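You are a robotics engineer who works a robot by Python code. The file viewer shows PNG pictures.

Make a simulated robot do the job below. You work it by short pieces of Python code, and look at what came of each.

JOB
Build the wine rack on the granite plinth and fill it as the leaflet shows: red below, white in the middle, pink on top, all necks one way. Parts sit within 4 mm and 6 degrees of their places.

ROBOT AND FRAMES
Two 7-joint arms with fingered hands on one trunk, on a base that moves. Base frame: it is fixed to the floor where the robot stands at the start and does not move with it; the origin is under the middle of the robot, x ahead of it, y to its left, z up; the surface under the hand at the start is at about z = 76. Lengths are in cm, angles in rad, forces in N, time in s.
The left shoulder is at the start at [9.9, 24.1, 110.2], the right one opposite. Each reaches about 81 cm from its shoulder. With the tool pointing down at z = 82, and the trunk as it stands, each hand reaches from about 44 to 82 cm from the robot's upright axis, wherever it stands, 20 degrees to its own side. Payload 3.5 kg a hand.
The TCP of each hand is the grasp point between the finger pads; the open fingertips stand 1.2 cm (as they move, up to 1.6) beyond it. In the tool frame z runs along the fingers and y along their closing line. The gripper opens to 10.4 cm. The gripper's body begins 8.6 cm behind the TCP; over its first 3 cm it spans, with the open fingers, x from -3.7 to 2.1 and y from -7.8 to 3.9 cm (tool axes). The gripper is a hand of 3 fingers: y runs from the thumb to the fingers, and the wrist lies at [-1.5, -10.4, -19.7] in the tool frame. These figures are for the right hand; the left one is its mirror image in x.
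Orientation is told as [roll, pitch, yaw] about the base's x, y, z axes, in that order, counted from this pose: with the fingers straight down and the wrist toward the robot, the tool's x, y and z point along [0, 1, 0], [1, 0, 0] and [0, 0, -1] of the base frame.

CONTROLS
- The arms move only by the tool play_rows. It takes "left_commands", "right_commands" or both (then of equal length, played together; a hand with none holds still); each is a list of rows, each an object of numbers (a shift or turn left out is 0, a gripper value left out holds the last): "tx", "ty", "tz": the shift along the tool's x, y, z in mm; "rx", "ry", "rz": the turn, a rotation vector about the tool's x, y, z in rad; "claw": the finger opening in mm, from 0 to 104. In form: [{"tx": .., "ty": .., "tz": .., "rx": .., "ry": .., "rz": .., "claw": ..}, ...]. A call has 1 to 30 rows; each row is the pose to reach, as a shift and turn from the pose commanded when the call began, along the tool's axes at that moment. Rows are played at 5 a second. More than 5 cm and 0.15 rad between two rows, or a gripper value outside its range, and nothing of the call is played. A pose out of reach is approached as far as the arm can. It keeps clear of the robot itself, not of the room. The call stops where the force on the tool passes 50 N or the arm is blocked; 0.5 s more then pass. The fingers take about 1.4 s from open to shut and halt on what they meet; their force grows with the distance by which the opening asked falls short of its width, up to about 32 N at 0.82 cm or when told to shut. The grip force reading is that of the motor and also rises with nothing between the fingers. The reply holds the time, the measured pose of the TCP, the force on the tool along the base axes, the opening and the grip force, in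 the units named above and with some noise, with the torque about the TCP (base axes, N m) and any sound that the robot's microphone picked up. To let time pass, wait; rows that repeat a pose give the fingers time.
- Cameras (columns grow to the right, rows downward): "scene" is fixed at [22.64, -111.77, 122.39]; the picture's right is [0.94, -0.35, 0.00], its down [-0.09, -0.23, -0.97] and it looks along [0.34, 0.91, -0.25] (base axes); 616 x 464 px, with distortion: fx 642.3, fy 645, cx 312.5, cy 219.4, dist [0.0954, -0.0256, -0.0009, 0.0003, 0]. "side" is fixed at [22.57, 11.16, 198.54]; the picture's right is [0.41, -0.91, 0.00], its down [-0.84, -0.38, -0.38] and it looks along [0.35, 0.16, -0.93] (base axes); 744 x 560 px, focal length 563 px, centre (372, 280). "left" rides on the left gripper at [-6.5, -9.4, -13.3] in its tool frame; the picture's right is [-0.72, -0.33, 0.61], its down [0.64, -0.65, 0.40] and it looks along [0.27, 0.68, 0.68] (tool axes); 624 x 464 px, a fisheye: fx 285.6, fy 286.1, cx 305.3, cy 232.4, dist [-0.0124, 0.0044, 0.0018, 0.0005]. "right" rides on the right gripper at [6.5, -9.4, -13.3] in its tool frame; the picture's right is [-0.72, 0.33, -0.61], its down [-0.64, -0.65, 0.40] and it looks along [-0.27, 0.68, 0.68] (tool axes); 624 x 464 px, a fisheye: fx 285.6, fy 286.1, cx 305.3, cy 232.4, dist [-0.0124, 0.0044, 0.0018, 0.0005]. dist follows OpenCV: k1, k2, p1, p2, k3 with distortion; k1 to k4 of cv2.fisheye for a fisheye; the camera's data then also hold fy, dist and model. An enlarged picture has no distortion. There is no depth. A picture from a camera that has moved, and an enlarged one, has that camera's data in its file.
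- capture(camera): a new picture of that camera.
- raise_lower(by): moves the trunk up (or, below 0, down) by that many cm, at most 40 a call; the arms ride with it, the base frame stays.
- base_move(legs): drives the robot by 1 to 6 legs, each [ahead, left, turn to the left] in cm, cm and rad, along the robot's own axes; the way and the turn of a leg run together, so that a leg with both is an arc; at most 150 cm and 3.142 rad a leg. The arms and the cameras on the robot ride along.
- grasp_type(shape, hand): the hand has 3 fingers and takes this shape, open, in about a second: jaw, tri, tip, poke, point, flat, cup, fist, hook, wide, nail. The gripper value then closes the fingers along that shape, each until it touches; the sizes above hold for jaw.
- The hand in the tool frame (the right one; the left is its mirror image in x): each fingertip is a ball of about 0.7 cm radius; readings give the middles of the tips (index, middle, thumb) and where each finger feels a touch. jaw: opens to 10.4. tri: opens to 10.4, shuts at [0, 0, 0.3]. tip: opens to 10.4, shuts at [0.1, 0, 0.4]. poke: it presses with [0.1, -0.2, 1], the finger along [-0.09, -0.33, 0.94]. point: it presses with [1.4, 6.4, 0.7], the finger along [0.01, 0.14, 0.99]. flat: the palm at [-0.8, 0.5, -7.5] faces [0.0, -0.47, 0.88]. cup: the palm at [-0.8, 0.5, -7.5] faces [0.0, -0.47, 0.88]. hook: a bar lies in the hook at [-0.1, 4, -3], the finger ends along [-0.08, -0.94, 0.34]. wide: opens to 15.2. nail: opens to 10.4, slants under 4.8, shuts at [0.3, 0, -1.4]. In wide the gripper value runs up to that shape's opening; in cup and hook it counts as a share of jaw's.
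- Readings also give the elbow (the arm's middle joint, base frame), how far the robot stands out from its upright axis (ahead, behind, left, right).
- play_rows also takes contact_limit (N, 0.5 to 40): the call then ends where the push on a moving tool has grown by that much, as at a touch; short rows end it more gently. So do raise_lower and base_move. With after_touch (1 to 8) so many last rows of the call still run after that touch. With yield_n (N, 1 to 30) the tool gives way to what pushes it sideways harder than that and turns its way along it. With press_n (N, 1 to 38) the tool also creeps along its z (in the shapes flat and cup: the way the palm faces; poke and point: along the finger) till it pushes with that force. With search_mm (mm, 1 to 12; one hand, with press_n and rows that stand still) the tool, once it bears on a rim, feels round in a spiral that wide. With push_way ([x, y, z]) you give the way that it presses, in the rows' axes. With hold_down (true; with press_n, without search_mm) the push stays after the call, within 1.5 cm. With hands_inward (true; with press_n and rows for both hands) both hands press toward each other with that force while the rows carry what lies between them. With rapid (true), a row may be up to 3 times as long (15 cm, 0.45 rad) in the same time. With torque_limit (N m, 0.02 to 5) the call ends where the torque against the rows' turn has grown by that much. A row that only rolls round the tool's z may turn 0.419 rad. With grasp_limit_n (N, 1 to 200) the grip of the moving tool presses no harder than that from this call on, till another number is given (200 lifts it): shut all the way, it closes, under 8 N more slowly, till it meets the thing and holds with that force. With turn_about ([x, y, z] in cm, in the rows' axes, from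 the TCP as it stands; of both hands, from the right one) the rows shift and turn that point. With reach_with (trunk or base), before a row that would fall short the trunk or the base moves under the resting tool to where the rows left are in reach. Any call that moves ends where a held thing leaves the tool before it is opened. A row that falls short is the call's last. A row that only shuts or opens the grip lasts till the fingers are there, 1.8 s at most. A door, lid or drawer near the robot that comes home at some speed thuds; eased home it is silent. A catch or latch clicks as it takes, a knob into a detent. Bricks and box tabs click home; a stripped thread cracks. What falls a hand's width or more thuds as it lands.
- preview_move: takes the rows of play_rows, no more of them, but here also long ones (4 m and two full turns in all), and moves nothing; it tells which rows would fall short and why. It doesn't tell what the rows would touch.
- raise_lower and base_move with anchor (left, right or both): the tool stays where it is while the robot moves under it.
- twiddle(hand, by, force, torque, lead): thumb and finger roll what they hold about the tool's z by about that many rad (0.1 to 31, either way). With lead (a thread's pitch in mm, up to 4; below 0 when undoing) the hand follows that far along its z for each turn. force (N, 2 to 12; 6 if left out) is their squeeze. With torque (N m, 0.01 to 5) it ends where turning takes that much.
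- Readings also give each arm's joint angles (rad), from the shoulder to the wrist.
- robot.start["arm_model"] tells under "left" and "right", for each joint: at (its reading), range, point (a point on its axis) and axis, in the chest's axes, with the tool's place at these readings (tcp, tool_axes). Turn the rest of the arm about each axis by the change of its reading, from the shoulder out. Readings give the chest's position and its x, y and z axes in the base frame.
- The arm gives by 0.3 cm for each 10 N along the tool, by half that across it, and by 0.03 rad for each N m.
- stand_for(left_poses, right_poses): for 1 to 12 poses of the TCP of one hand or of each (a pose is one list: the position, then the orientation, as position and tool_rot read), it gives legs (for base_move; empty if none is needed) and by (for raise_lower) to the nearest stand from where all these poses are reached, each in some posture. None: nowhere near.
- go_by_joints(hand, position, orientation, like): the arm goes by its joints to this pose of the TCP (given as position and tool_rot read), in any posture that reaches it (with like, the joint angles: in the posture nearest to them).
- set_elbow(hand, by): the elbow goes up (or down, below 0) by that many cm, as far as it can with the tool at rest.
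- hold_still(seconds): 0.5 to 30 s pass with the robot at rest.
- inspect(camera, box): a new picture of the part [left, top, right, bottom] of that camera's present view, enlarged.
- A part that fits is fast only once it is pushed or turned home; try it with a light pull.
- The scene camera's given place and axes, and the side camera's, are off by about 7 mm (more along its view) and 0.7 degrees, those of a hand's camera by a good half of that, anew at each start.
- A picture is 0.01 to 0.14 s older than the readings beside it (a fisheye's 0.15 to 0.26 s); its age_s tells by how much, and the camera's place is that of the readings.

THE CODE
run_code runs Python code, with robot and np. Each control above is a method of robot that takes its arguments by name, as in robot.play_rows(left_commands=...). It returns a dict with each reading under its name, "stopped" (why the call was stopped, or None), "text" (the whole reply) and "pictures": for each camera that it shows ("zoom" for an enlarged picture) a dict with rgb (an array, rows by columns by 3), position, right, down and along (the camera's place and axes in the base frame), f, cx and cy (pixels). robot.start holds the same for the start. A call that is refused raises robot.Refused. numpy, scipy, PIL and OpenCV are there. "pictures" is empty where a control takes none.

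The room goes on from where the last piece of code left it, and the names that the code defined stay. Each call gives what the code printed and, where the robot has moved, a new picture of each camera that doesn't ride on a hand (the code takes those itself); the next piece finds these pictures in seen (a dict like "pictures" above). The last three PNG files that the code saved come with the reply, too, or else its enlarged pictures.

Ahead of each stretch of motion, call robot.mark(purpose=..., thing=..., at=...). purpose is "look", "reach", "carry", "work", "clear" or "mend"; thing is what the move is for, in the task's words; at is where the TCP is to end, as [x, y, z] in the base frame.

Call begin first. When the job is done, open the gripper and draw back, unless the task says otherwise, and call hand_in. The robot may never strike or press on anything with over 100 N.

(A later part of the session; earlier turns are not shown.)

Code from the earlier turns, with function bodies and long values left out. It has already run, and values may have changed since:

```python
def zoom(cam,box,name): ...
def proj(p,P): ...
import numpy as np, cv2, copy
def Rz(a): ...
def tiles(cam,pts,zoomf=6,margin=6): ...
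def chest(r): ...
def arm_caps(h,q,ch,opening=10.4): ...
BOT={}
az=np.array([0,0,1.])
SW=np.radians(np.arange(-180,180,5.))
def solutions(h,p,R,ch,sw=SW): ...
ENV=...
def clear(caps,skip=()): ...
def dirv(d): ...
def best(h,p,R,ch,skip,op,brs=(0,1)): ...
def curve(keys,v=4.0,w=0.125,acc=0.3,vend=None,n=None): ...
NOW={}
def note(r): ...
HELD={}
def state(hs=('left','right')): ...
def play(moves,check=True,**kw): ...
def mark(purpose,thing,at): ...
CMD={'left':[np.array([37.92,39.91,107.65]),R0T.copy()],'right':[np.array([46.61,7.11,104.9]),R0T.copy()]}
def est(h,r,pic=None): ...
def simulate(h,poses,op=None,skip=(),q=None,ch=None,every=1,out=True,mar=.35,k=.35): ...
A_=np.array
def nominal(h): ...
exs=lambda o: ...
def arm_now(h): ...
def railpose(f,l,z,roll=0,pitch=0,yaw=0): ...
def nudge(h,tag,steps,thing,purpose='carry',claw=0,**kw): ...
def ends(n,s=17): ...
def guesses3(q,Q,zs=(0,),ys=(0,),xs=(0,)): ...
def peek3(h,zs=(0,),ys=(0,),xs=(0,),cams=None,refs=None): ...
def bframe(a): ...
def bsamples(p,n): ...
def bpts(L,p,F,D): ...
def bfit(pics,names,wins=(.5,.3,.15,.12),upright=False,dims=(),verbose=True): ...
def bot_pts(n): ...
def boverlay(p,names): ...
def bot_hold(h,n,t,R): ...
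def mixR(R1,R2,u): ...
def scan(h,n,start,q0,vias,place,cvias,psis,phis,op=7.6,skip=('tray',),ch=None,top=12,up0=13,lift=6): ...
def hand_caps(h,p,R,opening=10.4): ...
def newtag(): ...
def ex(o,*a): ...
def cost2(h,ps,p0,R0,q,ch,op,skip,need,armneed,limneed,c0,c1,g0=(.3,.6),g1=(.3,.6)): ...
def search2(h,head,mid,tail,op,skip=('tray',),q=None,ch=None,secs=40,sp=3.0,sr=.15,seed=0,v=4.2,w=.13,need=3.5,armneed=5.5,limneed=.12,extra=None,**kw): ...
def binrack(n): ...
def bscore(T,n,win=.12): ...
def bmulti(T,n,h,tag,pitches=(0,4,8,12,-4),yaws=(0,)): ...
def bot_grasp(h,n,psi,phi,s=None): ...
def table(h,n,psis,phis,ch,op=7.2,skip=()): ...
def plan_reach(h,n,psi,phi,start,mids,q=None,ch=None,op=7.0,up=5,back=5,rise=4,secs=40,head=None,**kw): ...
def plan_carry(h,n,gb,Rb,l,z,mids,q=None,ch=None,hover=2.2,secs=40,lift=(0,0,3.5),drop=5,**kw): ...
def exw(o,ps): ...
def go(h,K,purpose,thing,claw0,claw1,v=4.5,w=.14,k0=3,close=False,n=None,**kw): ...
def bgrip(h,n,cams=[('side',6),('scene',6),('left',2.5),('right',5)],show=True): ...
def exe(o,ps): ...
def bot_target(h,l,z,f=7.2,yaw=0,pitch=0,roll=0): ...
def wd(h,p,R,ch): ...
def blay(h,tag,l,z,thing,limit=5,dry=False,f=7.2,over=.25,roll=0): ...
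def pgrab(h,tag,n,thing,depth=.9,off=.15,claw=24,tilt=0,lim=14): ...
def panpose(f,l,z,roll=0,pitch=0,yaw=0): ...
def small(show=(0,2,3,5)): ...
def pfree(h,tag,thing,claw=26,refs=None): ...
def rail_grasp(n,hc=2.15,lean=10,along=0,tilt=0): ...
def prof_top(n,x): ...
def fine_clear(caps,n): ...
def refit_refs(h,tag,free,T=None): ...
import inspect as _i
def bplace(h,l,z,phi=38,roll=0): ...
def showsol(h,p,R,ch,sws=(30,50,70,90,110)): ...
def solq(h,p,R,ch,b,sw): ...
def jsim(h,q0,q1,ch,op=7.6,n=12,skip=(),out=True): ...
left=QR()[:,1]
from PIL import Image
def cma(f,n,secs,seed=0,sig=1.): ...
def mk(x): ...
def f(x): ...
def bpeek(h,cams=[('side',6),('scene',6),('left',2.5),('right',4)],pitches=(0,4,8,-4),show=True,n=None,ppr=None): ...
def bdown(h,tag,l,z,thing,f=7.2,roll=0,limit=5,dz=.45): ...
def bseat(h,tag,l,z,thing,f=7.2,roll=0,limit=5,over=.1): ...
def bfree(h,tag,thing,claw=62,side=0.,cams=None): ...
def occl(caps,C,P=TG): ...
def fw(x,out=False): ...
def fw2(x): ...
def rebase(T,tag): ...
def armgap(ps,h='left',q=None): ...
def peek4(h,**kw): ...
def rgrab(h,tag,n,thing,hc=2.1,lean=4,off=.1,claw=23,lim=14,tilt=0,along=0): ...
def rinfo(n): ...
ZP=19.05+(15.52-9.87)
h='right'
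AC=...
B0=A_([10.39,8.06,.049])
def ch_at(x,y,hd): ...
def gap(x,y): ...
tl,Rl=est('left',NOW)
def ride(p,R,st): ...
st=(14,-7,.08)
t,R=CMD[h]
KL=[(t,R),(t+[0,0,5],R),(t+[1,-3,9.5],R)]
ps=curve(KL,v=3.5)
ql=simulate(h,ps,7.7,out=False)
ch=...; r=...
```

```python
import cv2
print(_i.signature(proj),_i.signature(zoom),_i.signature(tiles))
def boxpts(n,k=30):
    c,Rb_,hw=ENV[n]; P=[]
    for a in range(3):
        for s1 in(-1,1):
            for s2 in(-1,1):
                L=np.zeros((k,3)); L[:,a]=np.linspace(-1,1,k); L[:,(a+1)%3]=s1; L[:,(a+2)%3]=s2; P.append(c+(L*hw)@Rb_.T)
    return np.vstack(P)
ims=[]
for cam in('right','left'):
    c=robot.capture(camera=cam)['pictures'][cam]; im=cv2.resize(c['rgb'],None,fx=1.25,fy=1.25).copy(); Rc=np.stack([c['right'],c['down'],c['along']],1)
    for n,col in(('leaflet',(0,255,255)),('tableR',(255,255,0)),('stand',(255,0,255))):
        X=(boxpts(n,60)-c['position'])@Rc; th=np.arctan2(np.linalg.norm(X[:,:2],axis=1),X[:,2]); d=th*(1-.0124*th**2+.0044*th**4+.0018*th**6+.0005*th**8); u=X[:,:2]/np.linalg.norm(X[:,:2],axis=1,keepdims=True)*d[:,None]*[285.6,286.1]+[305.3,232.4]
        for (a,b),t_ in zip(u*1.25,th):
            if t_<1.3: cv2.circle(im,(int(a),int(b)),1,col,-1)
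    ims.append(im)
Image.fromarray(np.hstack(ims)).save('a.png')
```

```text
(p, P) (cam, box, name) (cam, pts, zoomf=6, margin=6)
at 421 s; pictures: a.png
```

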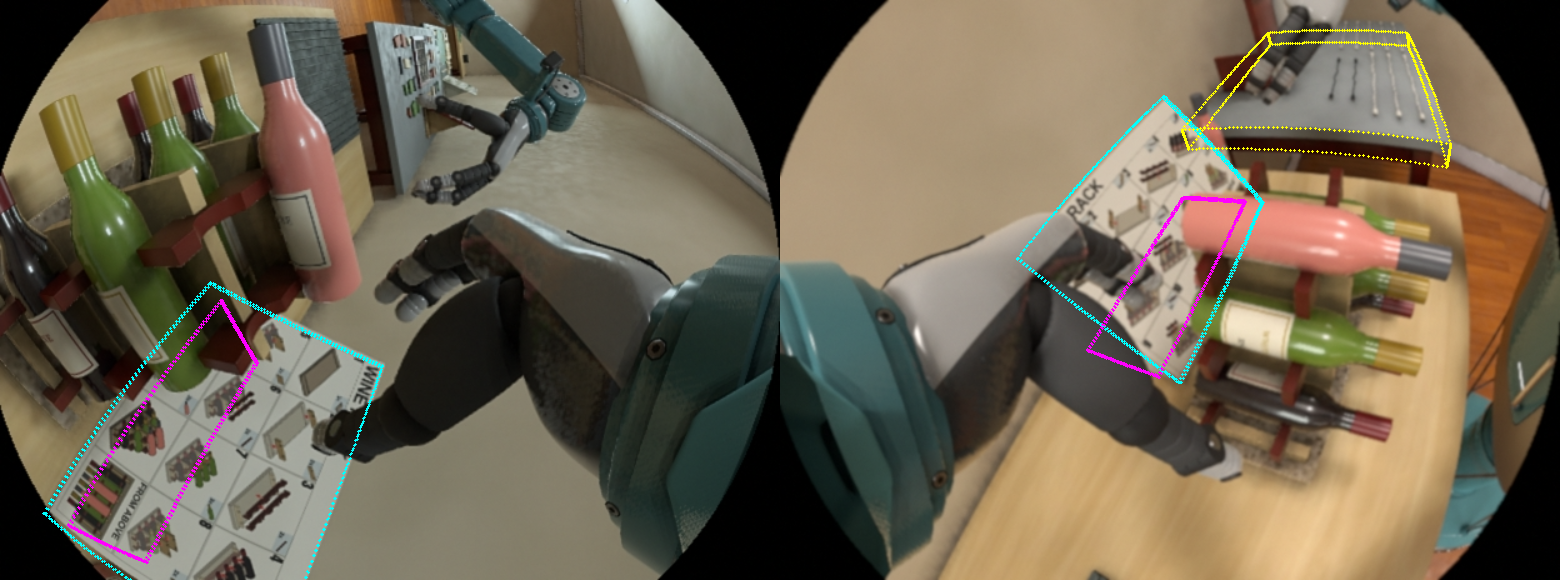

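```python
c_,Q_t,hw=ENV['tableR']; ENV['cabinet']=(c_+Q_t@A_([20,-5,28.]),Q_t,A_([13.5,46.5,25.]))
h='right'; t,R=CMD[h]; psi,phi=57,39
gb,Rb=bot_grasp(h,'p2',psi,phi); print(best(h,gb,Rb,ch,('p2',),7.8))
K=search2(h,[(t,R)],[(A_([68,-20,113.]),mixR(R,Rb,.3)),(A_([80,-36,102.]),mixR(R,Rb,.85))],[(gb-dirv(psi)*6+[0,0,4.5],Rb),(gb,Rb)],7.8,secs=45,v=4.5,w=.14,extra=exw,limneed=.28,need=5,armneed=6.5)
ps=curve(K,v=4.5,w=.14); qg=simulate(h,ps,7.8); print(simulate.W)
print(clear(hand_caps(h,gb,Rb,8.0),('p2',)))
```

```text
(3.2, np.float64(52.626657317928), {0: [(-15, 125), (135, 135)], 1: [(0, 120)]})
cost 16.2 -> 11.1 in 51 rounds {'hand': 9.0, 'held': 99, 'arm': 24.8, 'body': 15.4} {'hand': 0.9, 'held': 99, 'arm': 9.1, 'body': 17.8}
   via [ 78.4 -22.2 107.5] [-33. -15.  74.]
   via [ 90.1 -39.4  94. ] [ 39. -14. -23.]
1 [ 65.6  -5.6 112.2] sw 87 [ 2.19  0.8  -1.4   2.    1.72 -0.93 -0.51] (24.7, 'shortB') (9.5, 'p1') 
2 [ 67.   -7.4 111.7] sw 86 [ 2.18  0.85 -1.41  2.    1.71 -0.92 -0.5 ] (24.7, 'shortB') (9.6, 'shortA') 
3 [ 69.1 -10.2 110.8] sw 85 [ 2.14  0.92 -1.42  1.99  1.68 -0.89 -0.49] (24.9, 'tableR') (8.9, 'shortA') 
4 [ 71.7 -13.7 109.6] sw 84 [ 2.1   1.01 -1.44  1.97  1.66 -0.84 -0.46] (23.5, 'tableR') (9.5, 'shortA') 
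5 [ 74.1 -16.9 108.4] sw 83 [ 2.06  1.07 -1.45  1.94  1.63 -0.79 -0.42] (22.2, 'tableR') (11.7, 'shortA') 
6 [ 76.3 -19.7 107.2] sw 83 [ 2.02  1.12 -1.47  1.9   1.61 -0.74 -0.37] (21.3, 'tableR') (14.6, 'shortA') 
7 [ 78.1 -22.2 106. ] sw 83 [ 1.99  1.16 -1.48  1.86  1.59 -0.69 -0.29] (20.5, 'tableR') (14.9, 'leaflet') 
8 [ 79.8 -24.5 104.9] sw 84 [ 1.96  1.18 -1.5   1.81  1.56 -0.64 -0.21] (19.1, 'cabinet') (12.8, 'p2') 
9 [ 81.2 -26.5 103.7] sw 85 [ 1.93  1.2  -1.51  1.77  1.54 -0.59 -0.11] (17.5, 'cabinet') (10.1, 'p2') 
10 [ 82.5 -28.3 102.6] sw 85 [ 1.9   1.21 -1.52  1.73  1.5  -0.55  0.01] (16.2, 'cabinet') (7.9, 'p2') 
11 [ 83.6 -29.9 101.5] sw 86 [ 1.87  1.22 -1.53  1.69  1.47 -0.51  0.13] (15.1, 'cabinet') (6.4, 'p2') 
12 [ 84.6 -31.3 100.4] sw 87 [ 1.85  1.22 -1.54  1.65  1.43 -0.48  0.27] (14.2, 'cabinet') (5.6, 'p2') 
13 [ 85.5 -32.6  99.3] sw 88 [ 1.82  1.22 -1.55  1.61  1.39 -0.45  0.42] (13.4, 'cabinet') (5.1, 'p2') 
14 [ 86.5 -33.8  98.2] sw 89 [ 1.79  1.21 -1.55  1.57  1.34 -0.43  0.57] (12.6, 'cabinet') (5.4, 'p2') 
15 [ 87.4 -34.9  97. ] sw 90 [ 1.76  1.2  -1.55  1.52  1.3  -0.42  0.72] (11.8, 'cabinet') (6.2, 'p2') 
16 [ 88.3 -35.8  95.8] sw 90 [ 1.73  1.18 -1.55  1.47  1.26 -0.41  0.88] (11.0, 'cabinet') (7.3, 'p2') 
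17 [ 89.3 -36.5  94.6] sw 91 [ 1.7   1.15 -1.54  1.42  1.23 -0.41  1.03] (10.3, 'cabinet') (6.6, 'cabinet') 
18 [ 90.1 -36.7  93.2] sw 91 [ 1.66  1.12 -1.53  1.37  1.19 -0.41  1.18] (9.6, 'cabinet') (5.8, 'cabinet') 
19 [ 91.  -35.7  91.7] sw 91 [ 1.61  1.08 -1.51  1.34  1.12 -0.42  1.37] (9.4, 'cabinet') (6.2, 'tableR') 
20 [ 92.  -32.5  89.4] sw 90 [ 1.55  0.99 -1.47  1.31  0.99 -0.43  1.6 ] (10.2, 'cabinet') (3.9, 'p2') 
21 [ 93.2 -30.   87.4] sw 89 [ 1.5   0.9  -1.45  1.24  0.91 -0.42  1.7 ] (10.5, 'tableR') (1.9, 'p2') 
22 [ 94.2 -28.2  85.9] sw 88 [ 1.48  0.83 -1.44  1.16  0.87 -0.41  1.74] (10.0, 'tableR') (1.1, 'p2') 
23 [ 94.9 -27.1  84.9] sw 88 [ 1.47  0.78 -1.44  1.11  0.86 -0.39  1.75] (9.6, 'tableR') (0.9, 'p2') 
24 [ 95.1 -26.7  84.6] sw 88 [ 1.46  0.76 -1.44  1.09  0.85 -0.39  1.75] (9.5, 'tableR') (0.9, 'p2') 
{'arm': (9.4, 'cabinet'), 'hand': (0.9, 'p2'), 'held': (99, ''), 'short': 0, 'lim': 0.51, 'sw': 88, 'n': 24}
(3.1, 'leaflet')
at 421 s; pictures: none, as the robot has not moved
```

```python
bot_hold(h,'p2',gb,Rb); n_,q_,Q_=HELD[h]; q_=q_.copy(); q_[1]=-.25; HELD[h]=(n_,q_,Q_)
tp,tR=bot_target(h,-4.34,ZP,roll=10); hov=tp+[0,0,2.4]
Kc=search2(h,[(gb,Rb),(gb+[-.8,-.6,3.5],Rb)],[(A_([80,-33,97.]),mixR(Rb,tR,.12)),(A_([67,-18,112.]),mixR(Rb,tR,.75))],[(hov+[0,0,4.5]-left*.5,tR),(hov,tR)],5.2,q=qg,secs=70,v=4.0,w=.125,need=5,armneed=6.5,extra=exe,limneed=.22)
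ps2=curve(Kc,v=4.,w=.125); qh=simulate(h,ps2,5.2,q=qg,every=1); print(simulate.W,armgap(ps2,h,qg)); simulate(h,[(tp,tR)],5.2,q=qh); HELD.pop(h)
```

```text
cost 18.6 -> 13.4 in 77 rounds {'hand': 4.0, 'held': -1.1, 'arm': 9.1, 'body': 17.7} {'hand': 1.6, 'held': 1.0, 'arm': 16.3, 'body': 11.2}
   via [ 94.4 -38.  102.8] [ 50.  -4. -30.]
   via [ 72.4 -12.9 114.2] [-15. -29.  60.]
1 [ 95.  -26.9  85.2] sw 88 [ 1.47  0.77 -1.44  1.11  0.86 -0.4   1.75] (10.0, 'tableR') (3.9, 'leaflet') (-0.5, 'table') 
2 [ 94.7 -27.5  86.9] sw 88 [ 1.5   0.81 -1.44  1.15  0.89 -0.43  1.72] (11.2, 'tableR') (4.0, 'leaflet') (1.2, 'table') 
3 [ 94.5 -28.8  89.5] sw 88 [ 1.56  0.86 -1.46  1.19  0.98 -0.45  1.65] (11.1, 'cabinet') (5.0, 'leaflet') (3.8, 'table') 
4 [ 94.4 -30.8  92.7] sw 88 [ 1.62  0.91 -1.47  1.2   1.11 -0.48  1.52] (9.5, 'cabinet') (6.9, 'leaflet') (5.8, 'tableR') 
5 [ 94.4 -33.   95.9] sw 87 [ 1.69  0.94 -1.46  1.19  1.27 -0.51  1.35] (7.8, 'cabinet') (7.8, 'cabinet') (5.0, 'tableR') 
6 [ 93.6 -34.3  99.3] sw 85 [ 1.74  0.99 -1.45  1.21  1.36 -0.55  1.18] (7.4, 'cabinet') (6.8, 'cabinet') (6.7, 'tableR') 
7 [ 92.1 -33.8 101.8] sw 84 [ 1.78  1.04 -1.44  1.3   1.38 -0.57  1.08] (8.5, 'cabinet') (7.6, 'cabinet') (9.1, 'tableR') 
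8 [ 90.5 -32.7 103.6] sw 83 [ 1.81  1.08 -1.43  1.38  1.38 -0.57  1.  ] (9.9, 'cabinet') (9.2, 'cabinet') (10.3, 'leaflet') 
9 [ 88.9 -31.3 105. ] sw 82 [ 1.83  1.11 -1.43  1.46  1.37 -0.58  0.93] (11.4, 'cabinet') (10.9, 'cabinet') (9.8, 'leaflet') 
10 [ 87.3 -29.7 106.2] sw 82 [ 1.85  1.13 -1.42  1.54  1.36 -0.59  0.86] (13.0, 'cabinet') (11.4, 'leaflet') (9.2, 'leaflet') 
11 [ 85.7 -28.  107.2] sw 82 [ 1.88  1.14 -1.42  1.62  1.36 -0.6   0.79] (14.7, 'cabinet') (11.5, 'leaflet') (8.8, 'leaflet') 
12 [ 84.  -26.1 108.2] sw 81 [ 1.9   1.15 -1.41  1.68  1.36 -0.61  0.72] (16.4, 'cabinet') (12.1, 'leaflet') (8.7, 'leaflet') 
13 [ 82.4 -24.2 109. ] sw 81 [ 1.92  1.15 -1.41  1.75  1.36 -0.63  0.66] (18.2, 'cabinet') (13.0, 'leaflet') (8.9, 'leaflet') 
14 [ 80.7 -22.4 109.8] sw 81 [ 1.95  1.15 -1.4   1.8   1.36 -0.65  0.58] (20.0, 'cabinet') (14.4, 'leaflet') (9.5, 'leaflet') 
15 [ 79.1 -20.5 110.5] sw 81 [ 1.97  1.13 -1.4   1.85  1.37 -0.67  0.51] (20.6, 'tableR') (16.0, 'leaflet') (10.5, 'leaflet') 
16 [ 77.4 -18.6 111.2] sw 81 [ 2.    1.12 -1.4   1.9   1.38 -0.69  0.44] (21.1, 'tableR') (17.5, 'leaflet') (11.7, 'leaflet') 
17 [ 75.7 -16.7 111.7] sw 81 [ 2.02  1.09 -1.39  1.94  1.39 -0.72  0.37] (21.7, 'tableR') (16.5, 'shortA') (13.0, 'leaflet') 
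18 [ 74.1 -14.7 112.2] sw 81 [ 2.05  1.06 -1.39  1.98  1.41 -0.74  0.3 ] (22.3, 'tableR') (15.0, 'shortA') (12.8, 'shortA') 
19 [ 72.4 -12.8 112.5] sw 82 [ 2.07  1.03 -1.39  2.01  1.42 -0.76  0.24] (22.9, 'tableR') (13.5, 'shortA') (11.6, 'shortA') 
20 [ 70.7 -10.9 112.6] sw 83 [ 2.09  0.99 -1.38  2.04  1.43 -0.78  0.18] (23.6, 'tableR') (12.2, 'shortA') (10.4, 'shortA') 
21 [ 69.   -9.  112.5] sw 84 [ 2.11  0.95 -1.39  2.07  1.43 -0.8   0.12] (24.1, 'shortB') (11.3, 'shortA') (9.1, 'shortA') 
22 [ 67.4  -7.  112. ] sw 85 [ 2.12  0.9  -1.39  2.1   1.43 -0.81  0.06] (23.2, 'shortB') (10.1, 'shortA') (7.8, 'shortA') 
23 [ 65.7  -5.  111.2] sw 87 [ 2.13  0.85 -1.4   2.13  1.42 -0.82  0.02] (22.0, 'shortB') (8.9, 'shortA') (6.5, 'shortA') 
24 [ 64.1  -3.2 110.1] sw 89 [ 2.13  0.8  -1.42  2.16  1.4  -0.82 -0.02] (20.7, 'shortB') (7.4, 'p1') (5.5, 'shortA') 
25 [ 62.8  -1.6 108.6] sw 91 [ 2.12  0.75 -1.44  2.18  1.35 -0.82 -0.04] (19.2, 'shortB') (5.0, 'p1') (4.2, 'shortA') 
26 [ 62.1  -0.6 107. ] sw 92 [ 2.1   0.72 -1.46  2.21  1.29 -0.81 -0.03] (17.7, 'shortB') (3.1, 'p1') (2.6, 'shortA') 
27 [ 61.9  -0.3 105.8] sw 92 [ 2.08  0.72 -1.48  2.22  1.25 -0.81 -0.01] (16.6, 'shortB') (2.0, 'p1') (1.5, 'shortA') 
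28 [ 61.8  -0.2 105.3] sw 92 [ 2.07  0.71 -1.48  2.23  1.22 -0.8   0.  ] (16.2, 'shortB') (1.6, 'p1') (1.0, 'shortA') 
{'arm': (7.4, 'cabinet'), 'hand': (1.6, 'p1'), 'held': (-0.5, 'table'), 'short': 0, 'lim': 0.28, 'sw': 93, 'n': 28} 15.4
1 [ 61.8  -0.2 102.9] sw 92 [ 2.02  0.72 -1.51  2.26  1.13 -0.79  0.04] (14.2, 'shortB') (0.5, 'p1') (-1.4, 'shortA')
at 421 s; pictures: none, as the robot has not moved
```

```python
r=go(h,K,'reach','pink bottle',76,82,k0=2,close=True,grasp_limit_n=200)
tag=bgrip(h,'p2',cams=[('side',6),('scene',6),('right',2.5)])
```

```text
right pos [ 95.28 -26.85  84.47] rpy [ 50.82  -0.11 -33.  ] | cmd err [ 0.15 -0.12 -0.1 ] [-0.21  0.   -0.  ] | fk-pos [0.   0.1  0.11] 
   F [1.1, -0.7, 0.6] M [-0.02, -0.05, 0.03] grip 5.29 32.5 q [1.461, 0.759, -1.429, 1.082, 0.859, -0.387, 1.733] sw 88
t 428.0 chest [22.2, -4.65, 109.86] lean 13.3 base [14.21, -5.81, 0.13] stopped: None
[[0.52, 2.64, 0.32], [-0.98, 2.67, 0.49], [0.02, -3.18, 0.28]] [[0.61, 2.97, 0.4], [-1.09, 3.09, 0.38], [-0.03, -3.82, 0.3]]
p2 [ 95.09 -26.7   75.83] [ 0. -0.  1.] sd [0.02 0.01 0.02 0.02 0.01] {'side': (88, 95), 'scene': (82, 87), 'right': (9, 24)}
in hand: tilt 39.1, s 8.70 off axis [0.01 0.16 0.01] [ 0.78  0.01 -0.63]
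at 428 s; pictures: scene, side, a.png
```

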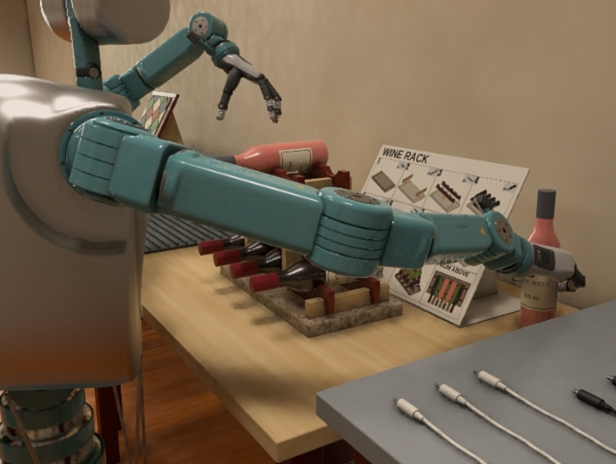

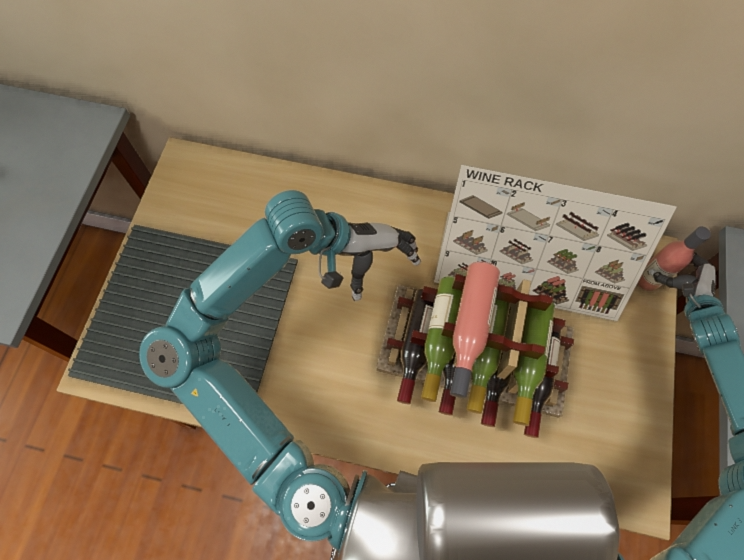

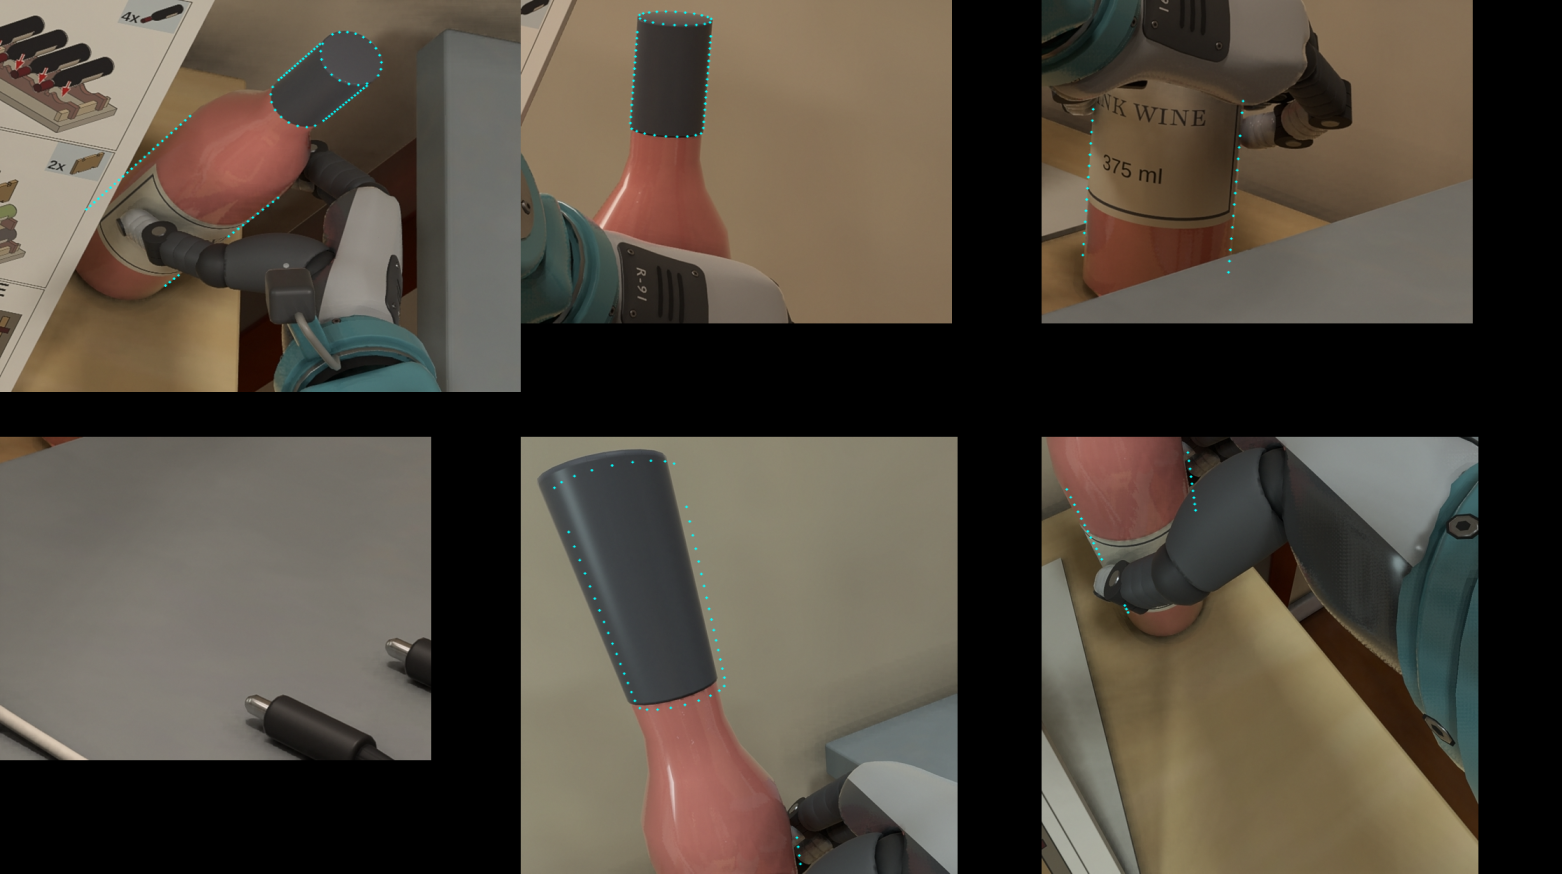

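```python
BOT['p2']['a']=az.copy(); t,R=est(h,NOW); bot_hold(h,'p2',t,R); n_,q_,Q_=HELD[h]; q_=q_.copy(); q_[1]=-.33; HELD[h]=(n_,q_,Q_); CMD[h]=[t,R]
tp,tR=bot_target(h,-4.45,ZP,roll=10); hov=tp+[0,0,2.5]
Kc=[(t,R),(t+[-.8,-.6,3.5],R)]+Kc[2:4]+[(hov+[0,0,4.5]-left*.5,tR),(hov,tR)]
ps2=curve(Kc,v=4.,w=.125); qh=simulate(h,ps2,5.2,out=False); print(simulate.W)
if simulate.W['short']==0 and simulate.W['hand'][0]>1.3:
    r=go(h,Kc,'carry','pink bottle',0,0,v=4.0,w=.125)
    tag=bpeek(h,cams=AC,pitches=(0,4,-4,8),ppr=(.1,.005))
```

```text
{'arm': (7.4, 'cabinet'), 'hand': (1.7, 'p1'), 'held': (-0.5, 'table'), 'short': 0, 'lim': 0.28, 'sw': 92, 'n': 28}
right pos [ 61.75  -0.19 105.62] rpy [-38.85 -10.37  99.69] | cmd err [-0.13  0.06  0.28] [ 0.32  0.34 -0.05] | fk-pos [-0.09 -0.09 -0.09] 
   F [0.0, -0.3, -6.2] M [0.03, -0.04, -0.03] grip 4.19 31.9 q [2.054, 0.716, -1.456, 2.229, 1.234, -0.82, -0.009] sw 92
t 434.4 chest [22.03, -4.75, 109.98] lean 13.2 base [14.2, -5.81, 0.13] stopped: None
[[0.47, 2.46, 0.28], [-0.85, 2.5, 0.4], [0.03, -3.18, 0.27]] [[0.66, 2.72, 0.42], [-1.03, 2.89, 0.42], [0.08, -3.7, 0.33]]
   {'side238': (197, 0.034), 'scene238': (441, 0.022), 'right238': (268, 0.024), 'left238': (521, 0.083)}
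[('left238', array([ 0.02, -0.04,  0.04]), array([ 0.11, -0.17,  0.08])), ('right238', array([ 0.02, -0.14, -0.07]), array([-0.23, -0.12,  0.01]))]
[(230, 282), (230, 282), (143, 252), (127, 229)]
p2 [ 70.19   0.74 105.02] [-0.98 -0.17  0.04] sd [0.01 0.01 0.01 0.02 0.01] {'side': (84, 88), 'scene': (2, 2), 'right': (68, 79), 'left': (76, 113)}
p2 base [ 6.84 -4.56 26.9 ] rear rail [-4.56 26.99] front rail [-4.57 27.4 ] yaw 0.0 pitch 2.4
in hand: tilt 41.3, s 8.53 off axis [-0.04  0.3  -0.04]
at 435 s; pictures: scene, side, a.png
```

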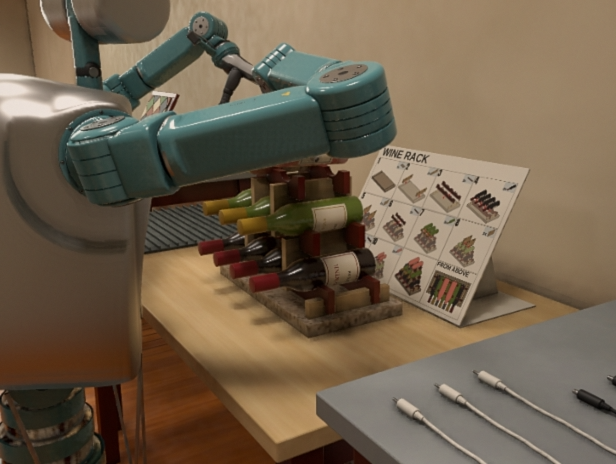

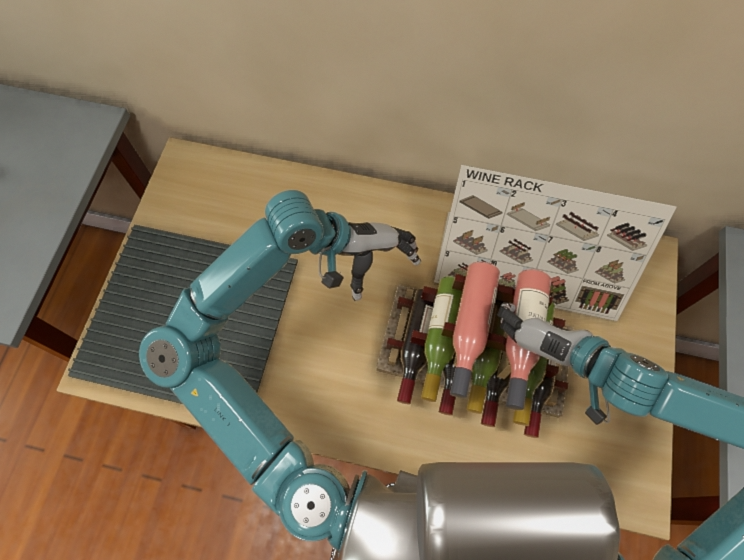

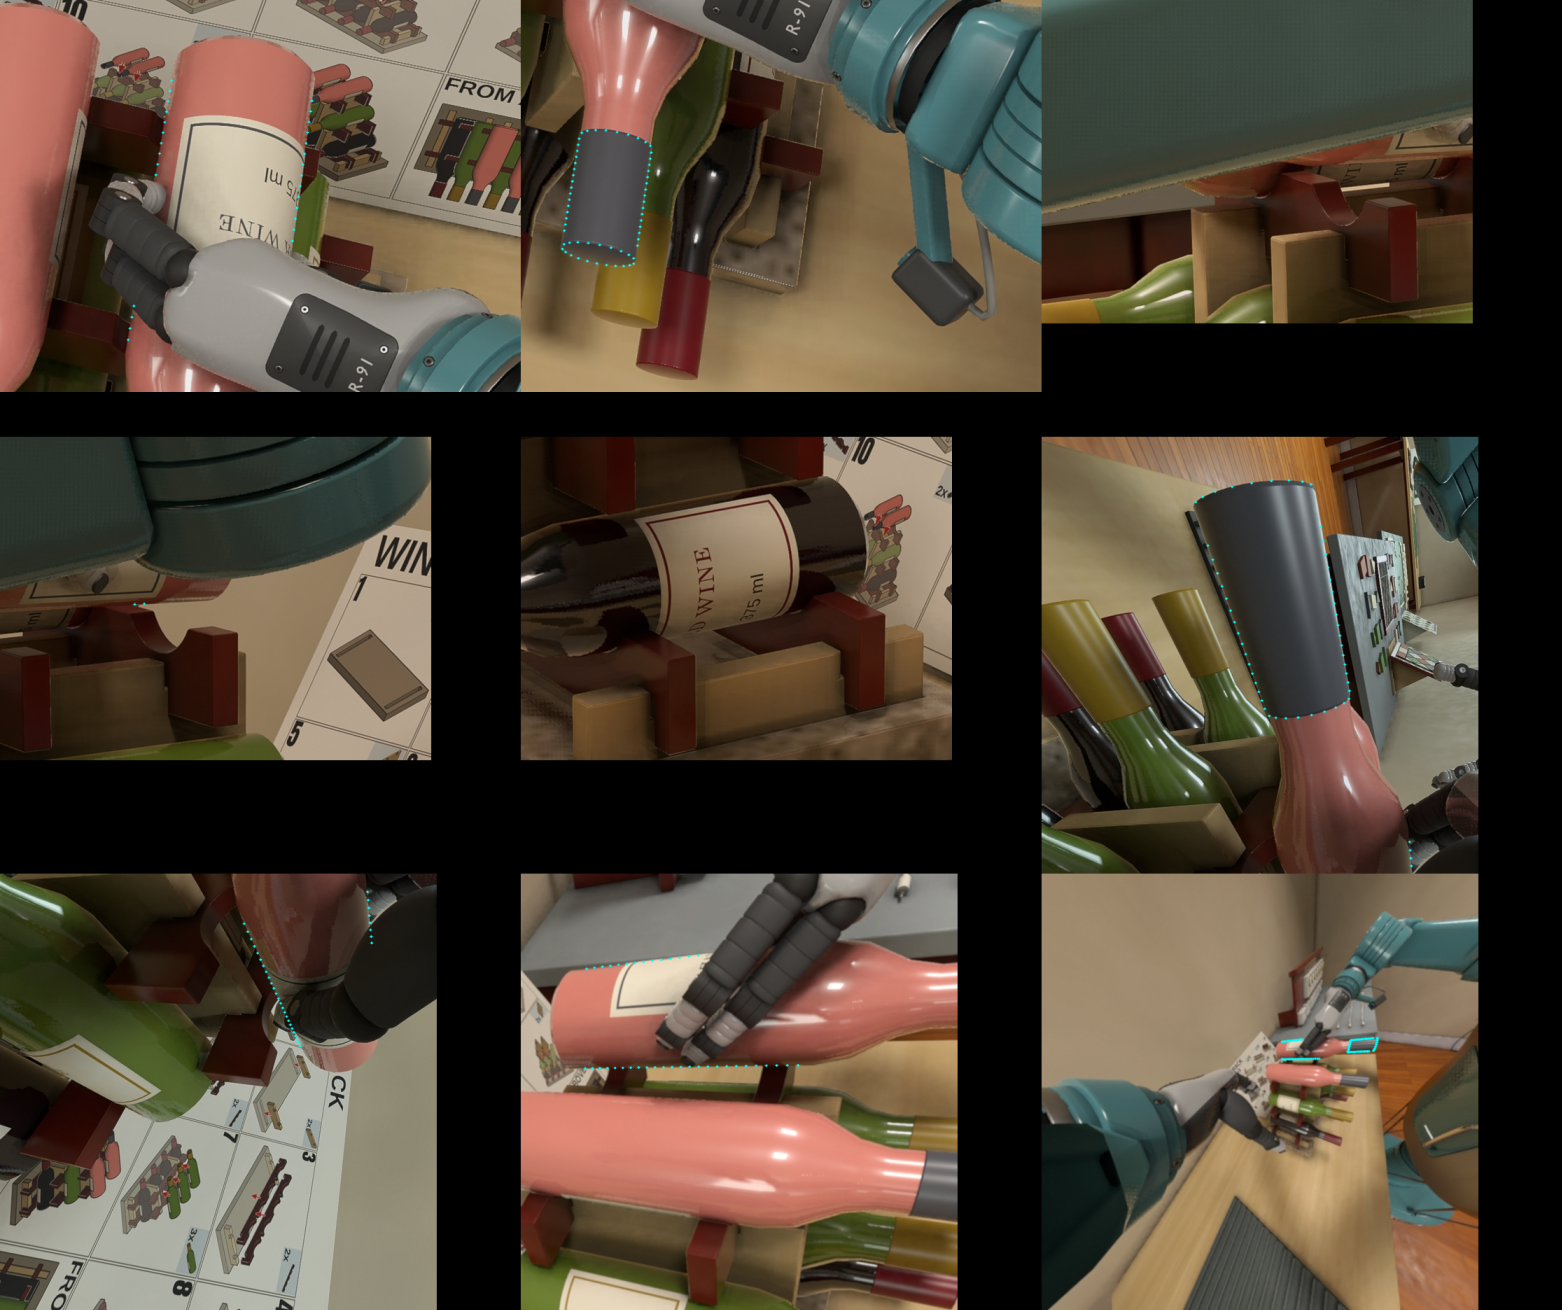

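```python
ZP=24.71
r=bdown(h,tag,-4.37,ZP,'pink bottle',f=7.2,roll=10,dz=.35)
tag=bpeek(h,cams=AC,pitches=(0,2,-2),ppr=(.1,.005))
```

```text
{'arm': (14.3, 'shortB'), 'hand': (0.7, 'p1'), 'held': (-1.1, 'shortA'), 'short': 0, 'lim': 0.25, 'sw': 91, 'n': 6}
right pos [ 62.17  -0.04 103.23] rpy [-41.42  -9.85  99.98] | cmd err [ 0.12  0.12 -0.06] [-0.14 -0.05 -0.11] | fk-pos [-0.1   0.07  0.08] 
   F [0.1, 0.2, -6.9] M [0.06, -0.08, 0.0] grip 4.17 31.8 q [1.991, 0.712, -1.482, 2.265, 1.075, -0.813, 0.038] sw 91
t 436.5 chest [22.08, -4.74, 109.97] lean 13.2 base [14.2, -5.81, 0.13] stopped: None
[[0.47, 2.43, 0.3], [-0.97, 2.43, 0.41], [0.03, -3.17, 0.28]]
   {'side239': (165, 0.03), 'scene239': (318, 0.023), 'right239': (172, 0.023), 'left239': (451, 0.088)}
[('left239', array([-0.04, -0.04,  0.07]), array([ 0.11, -0.22,  0.11])), ('right239', array([ 0.03, -0.2 , -0.11]), array([-0.25, -0.05,  0.07]))]
[(186, 259), (183, 259), (185, 259)]
p2 [ 70.61   1.06 103.27] [-0.98 -0.18 -0.01] sd [0.01 0.01 0.02 0.02 0.01] {'side': (68, 89), 'right': (59, 79), 'left': (61, 92)}
p2 base [ 7.32 -4.32 25.15] rear rail [-4.34 25.12] front rail [-4.43 24.99] yaw 0.5 pitch -0.8
in hand: tilt 40.7, s 8.55 off axis [0.04 0.26 0.04]
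at 437 s; pictures: scene, side, a.png
```

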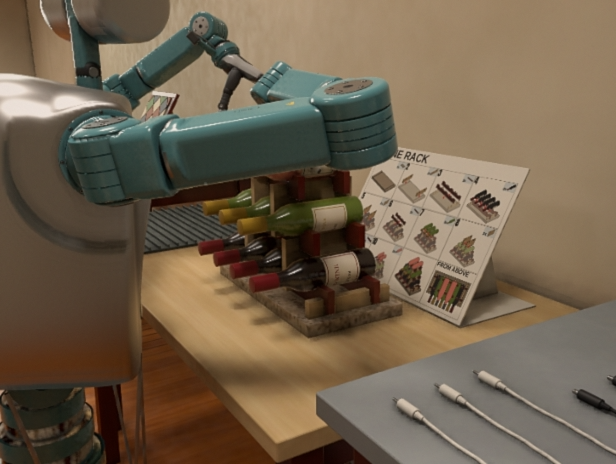

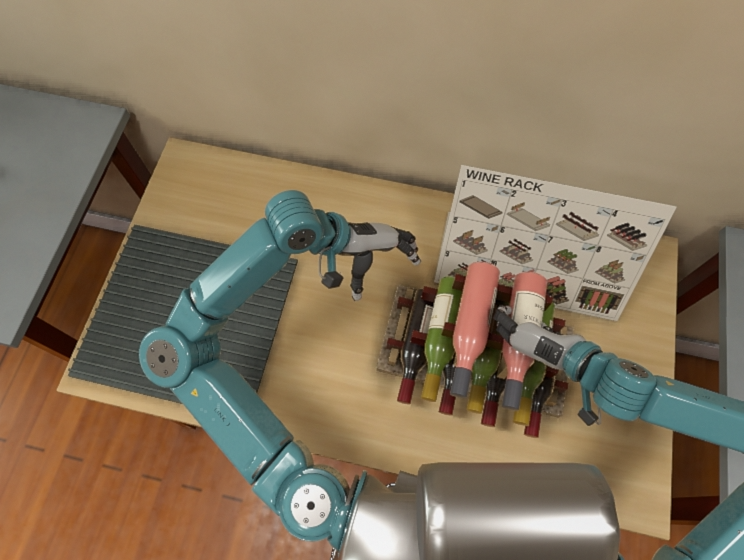

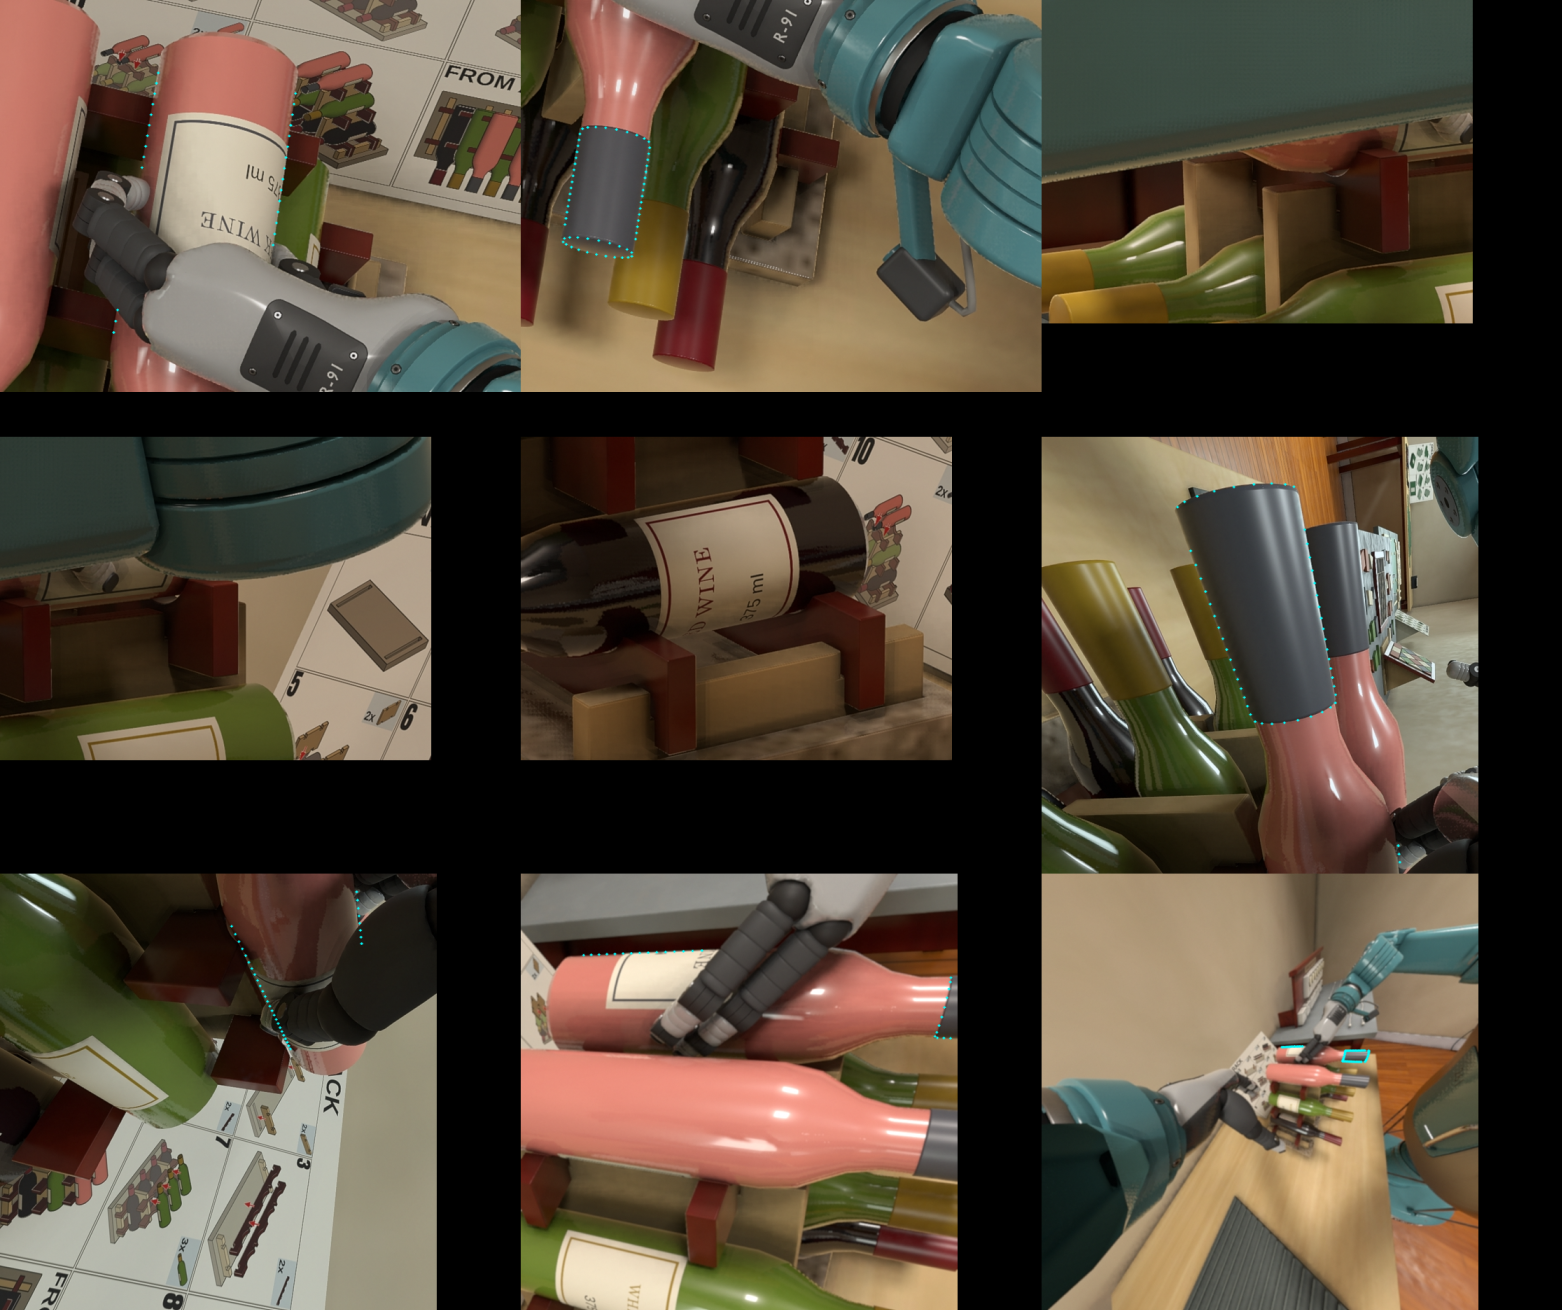

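```python
r=bseat(h,tag,-4.34,ZP,'pink bottle',f=7.21,roll=10,over=.05,limit=4); print(r['stopped'])
tag=bpeek(h,cams=AC,pitches=(0,),ppr=(.1,.005))
```

```text
[-0.11  0.05 -0.33] [ 0.23  0.81 -0.53]
right pos [ 61.88   0.1  103.05] rpy [-40.85 -10.31  99.52] | cmd err [-0.15  0.25  0.29] [ 0.33 -0.08 -0.  ] | fk-pos [ 0.04 -0.08  0.03] 
   F [-0.3, 0.4, -4.2] M [0.02, -0.06, -0.09] grip 4.17 32.0 q [1.988, 0.712, -1.487, 2.272, 1.058, -0.815, 0.068] sw 91
t 437.6 chest [22.06, -4.75, 109.99] lean 13.2 base [14.2, -5.81, 0.13] stopped: None
[[0.53, 2.39, 0.28], [-1.02, 2.53, 0.39], [-0.06, -3.26, 0.16]]
None
   {'side240': (149, 0.03), 'scene240': (307, 0.022), 'right240': (156, 0.021), 'left240': (422, 0.084)}
[('left240', array([-0.03, -0.  ,  0.07]), array([ 0.06, -0.21,  0.08])), ('right240', array([ 0.  , -0.17, -0.11]), array([-0.29, -0.07,  0.  ]))]
[(193, 256)]
p2 [ 70.42   1.07 103.1 ] [-0.99 -0.17 -0.01] sd [0.01 0.01 0.02 0.02 0.01] {'side': (74, 89), 'right': (63, 76), 'left': (58, 92)}
p2 base [ 7.13 -4.27 24.99] rear rail [-4.28 24.96] front rail [-4.31 24.84] yaw 0.2 pitch -0.7
in hand: tilt 40.3, s 8.57 off axis [0.1  0.23 0.11]
at 438 s; pictures: scene, side, a.png
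```

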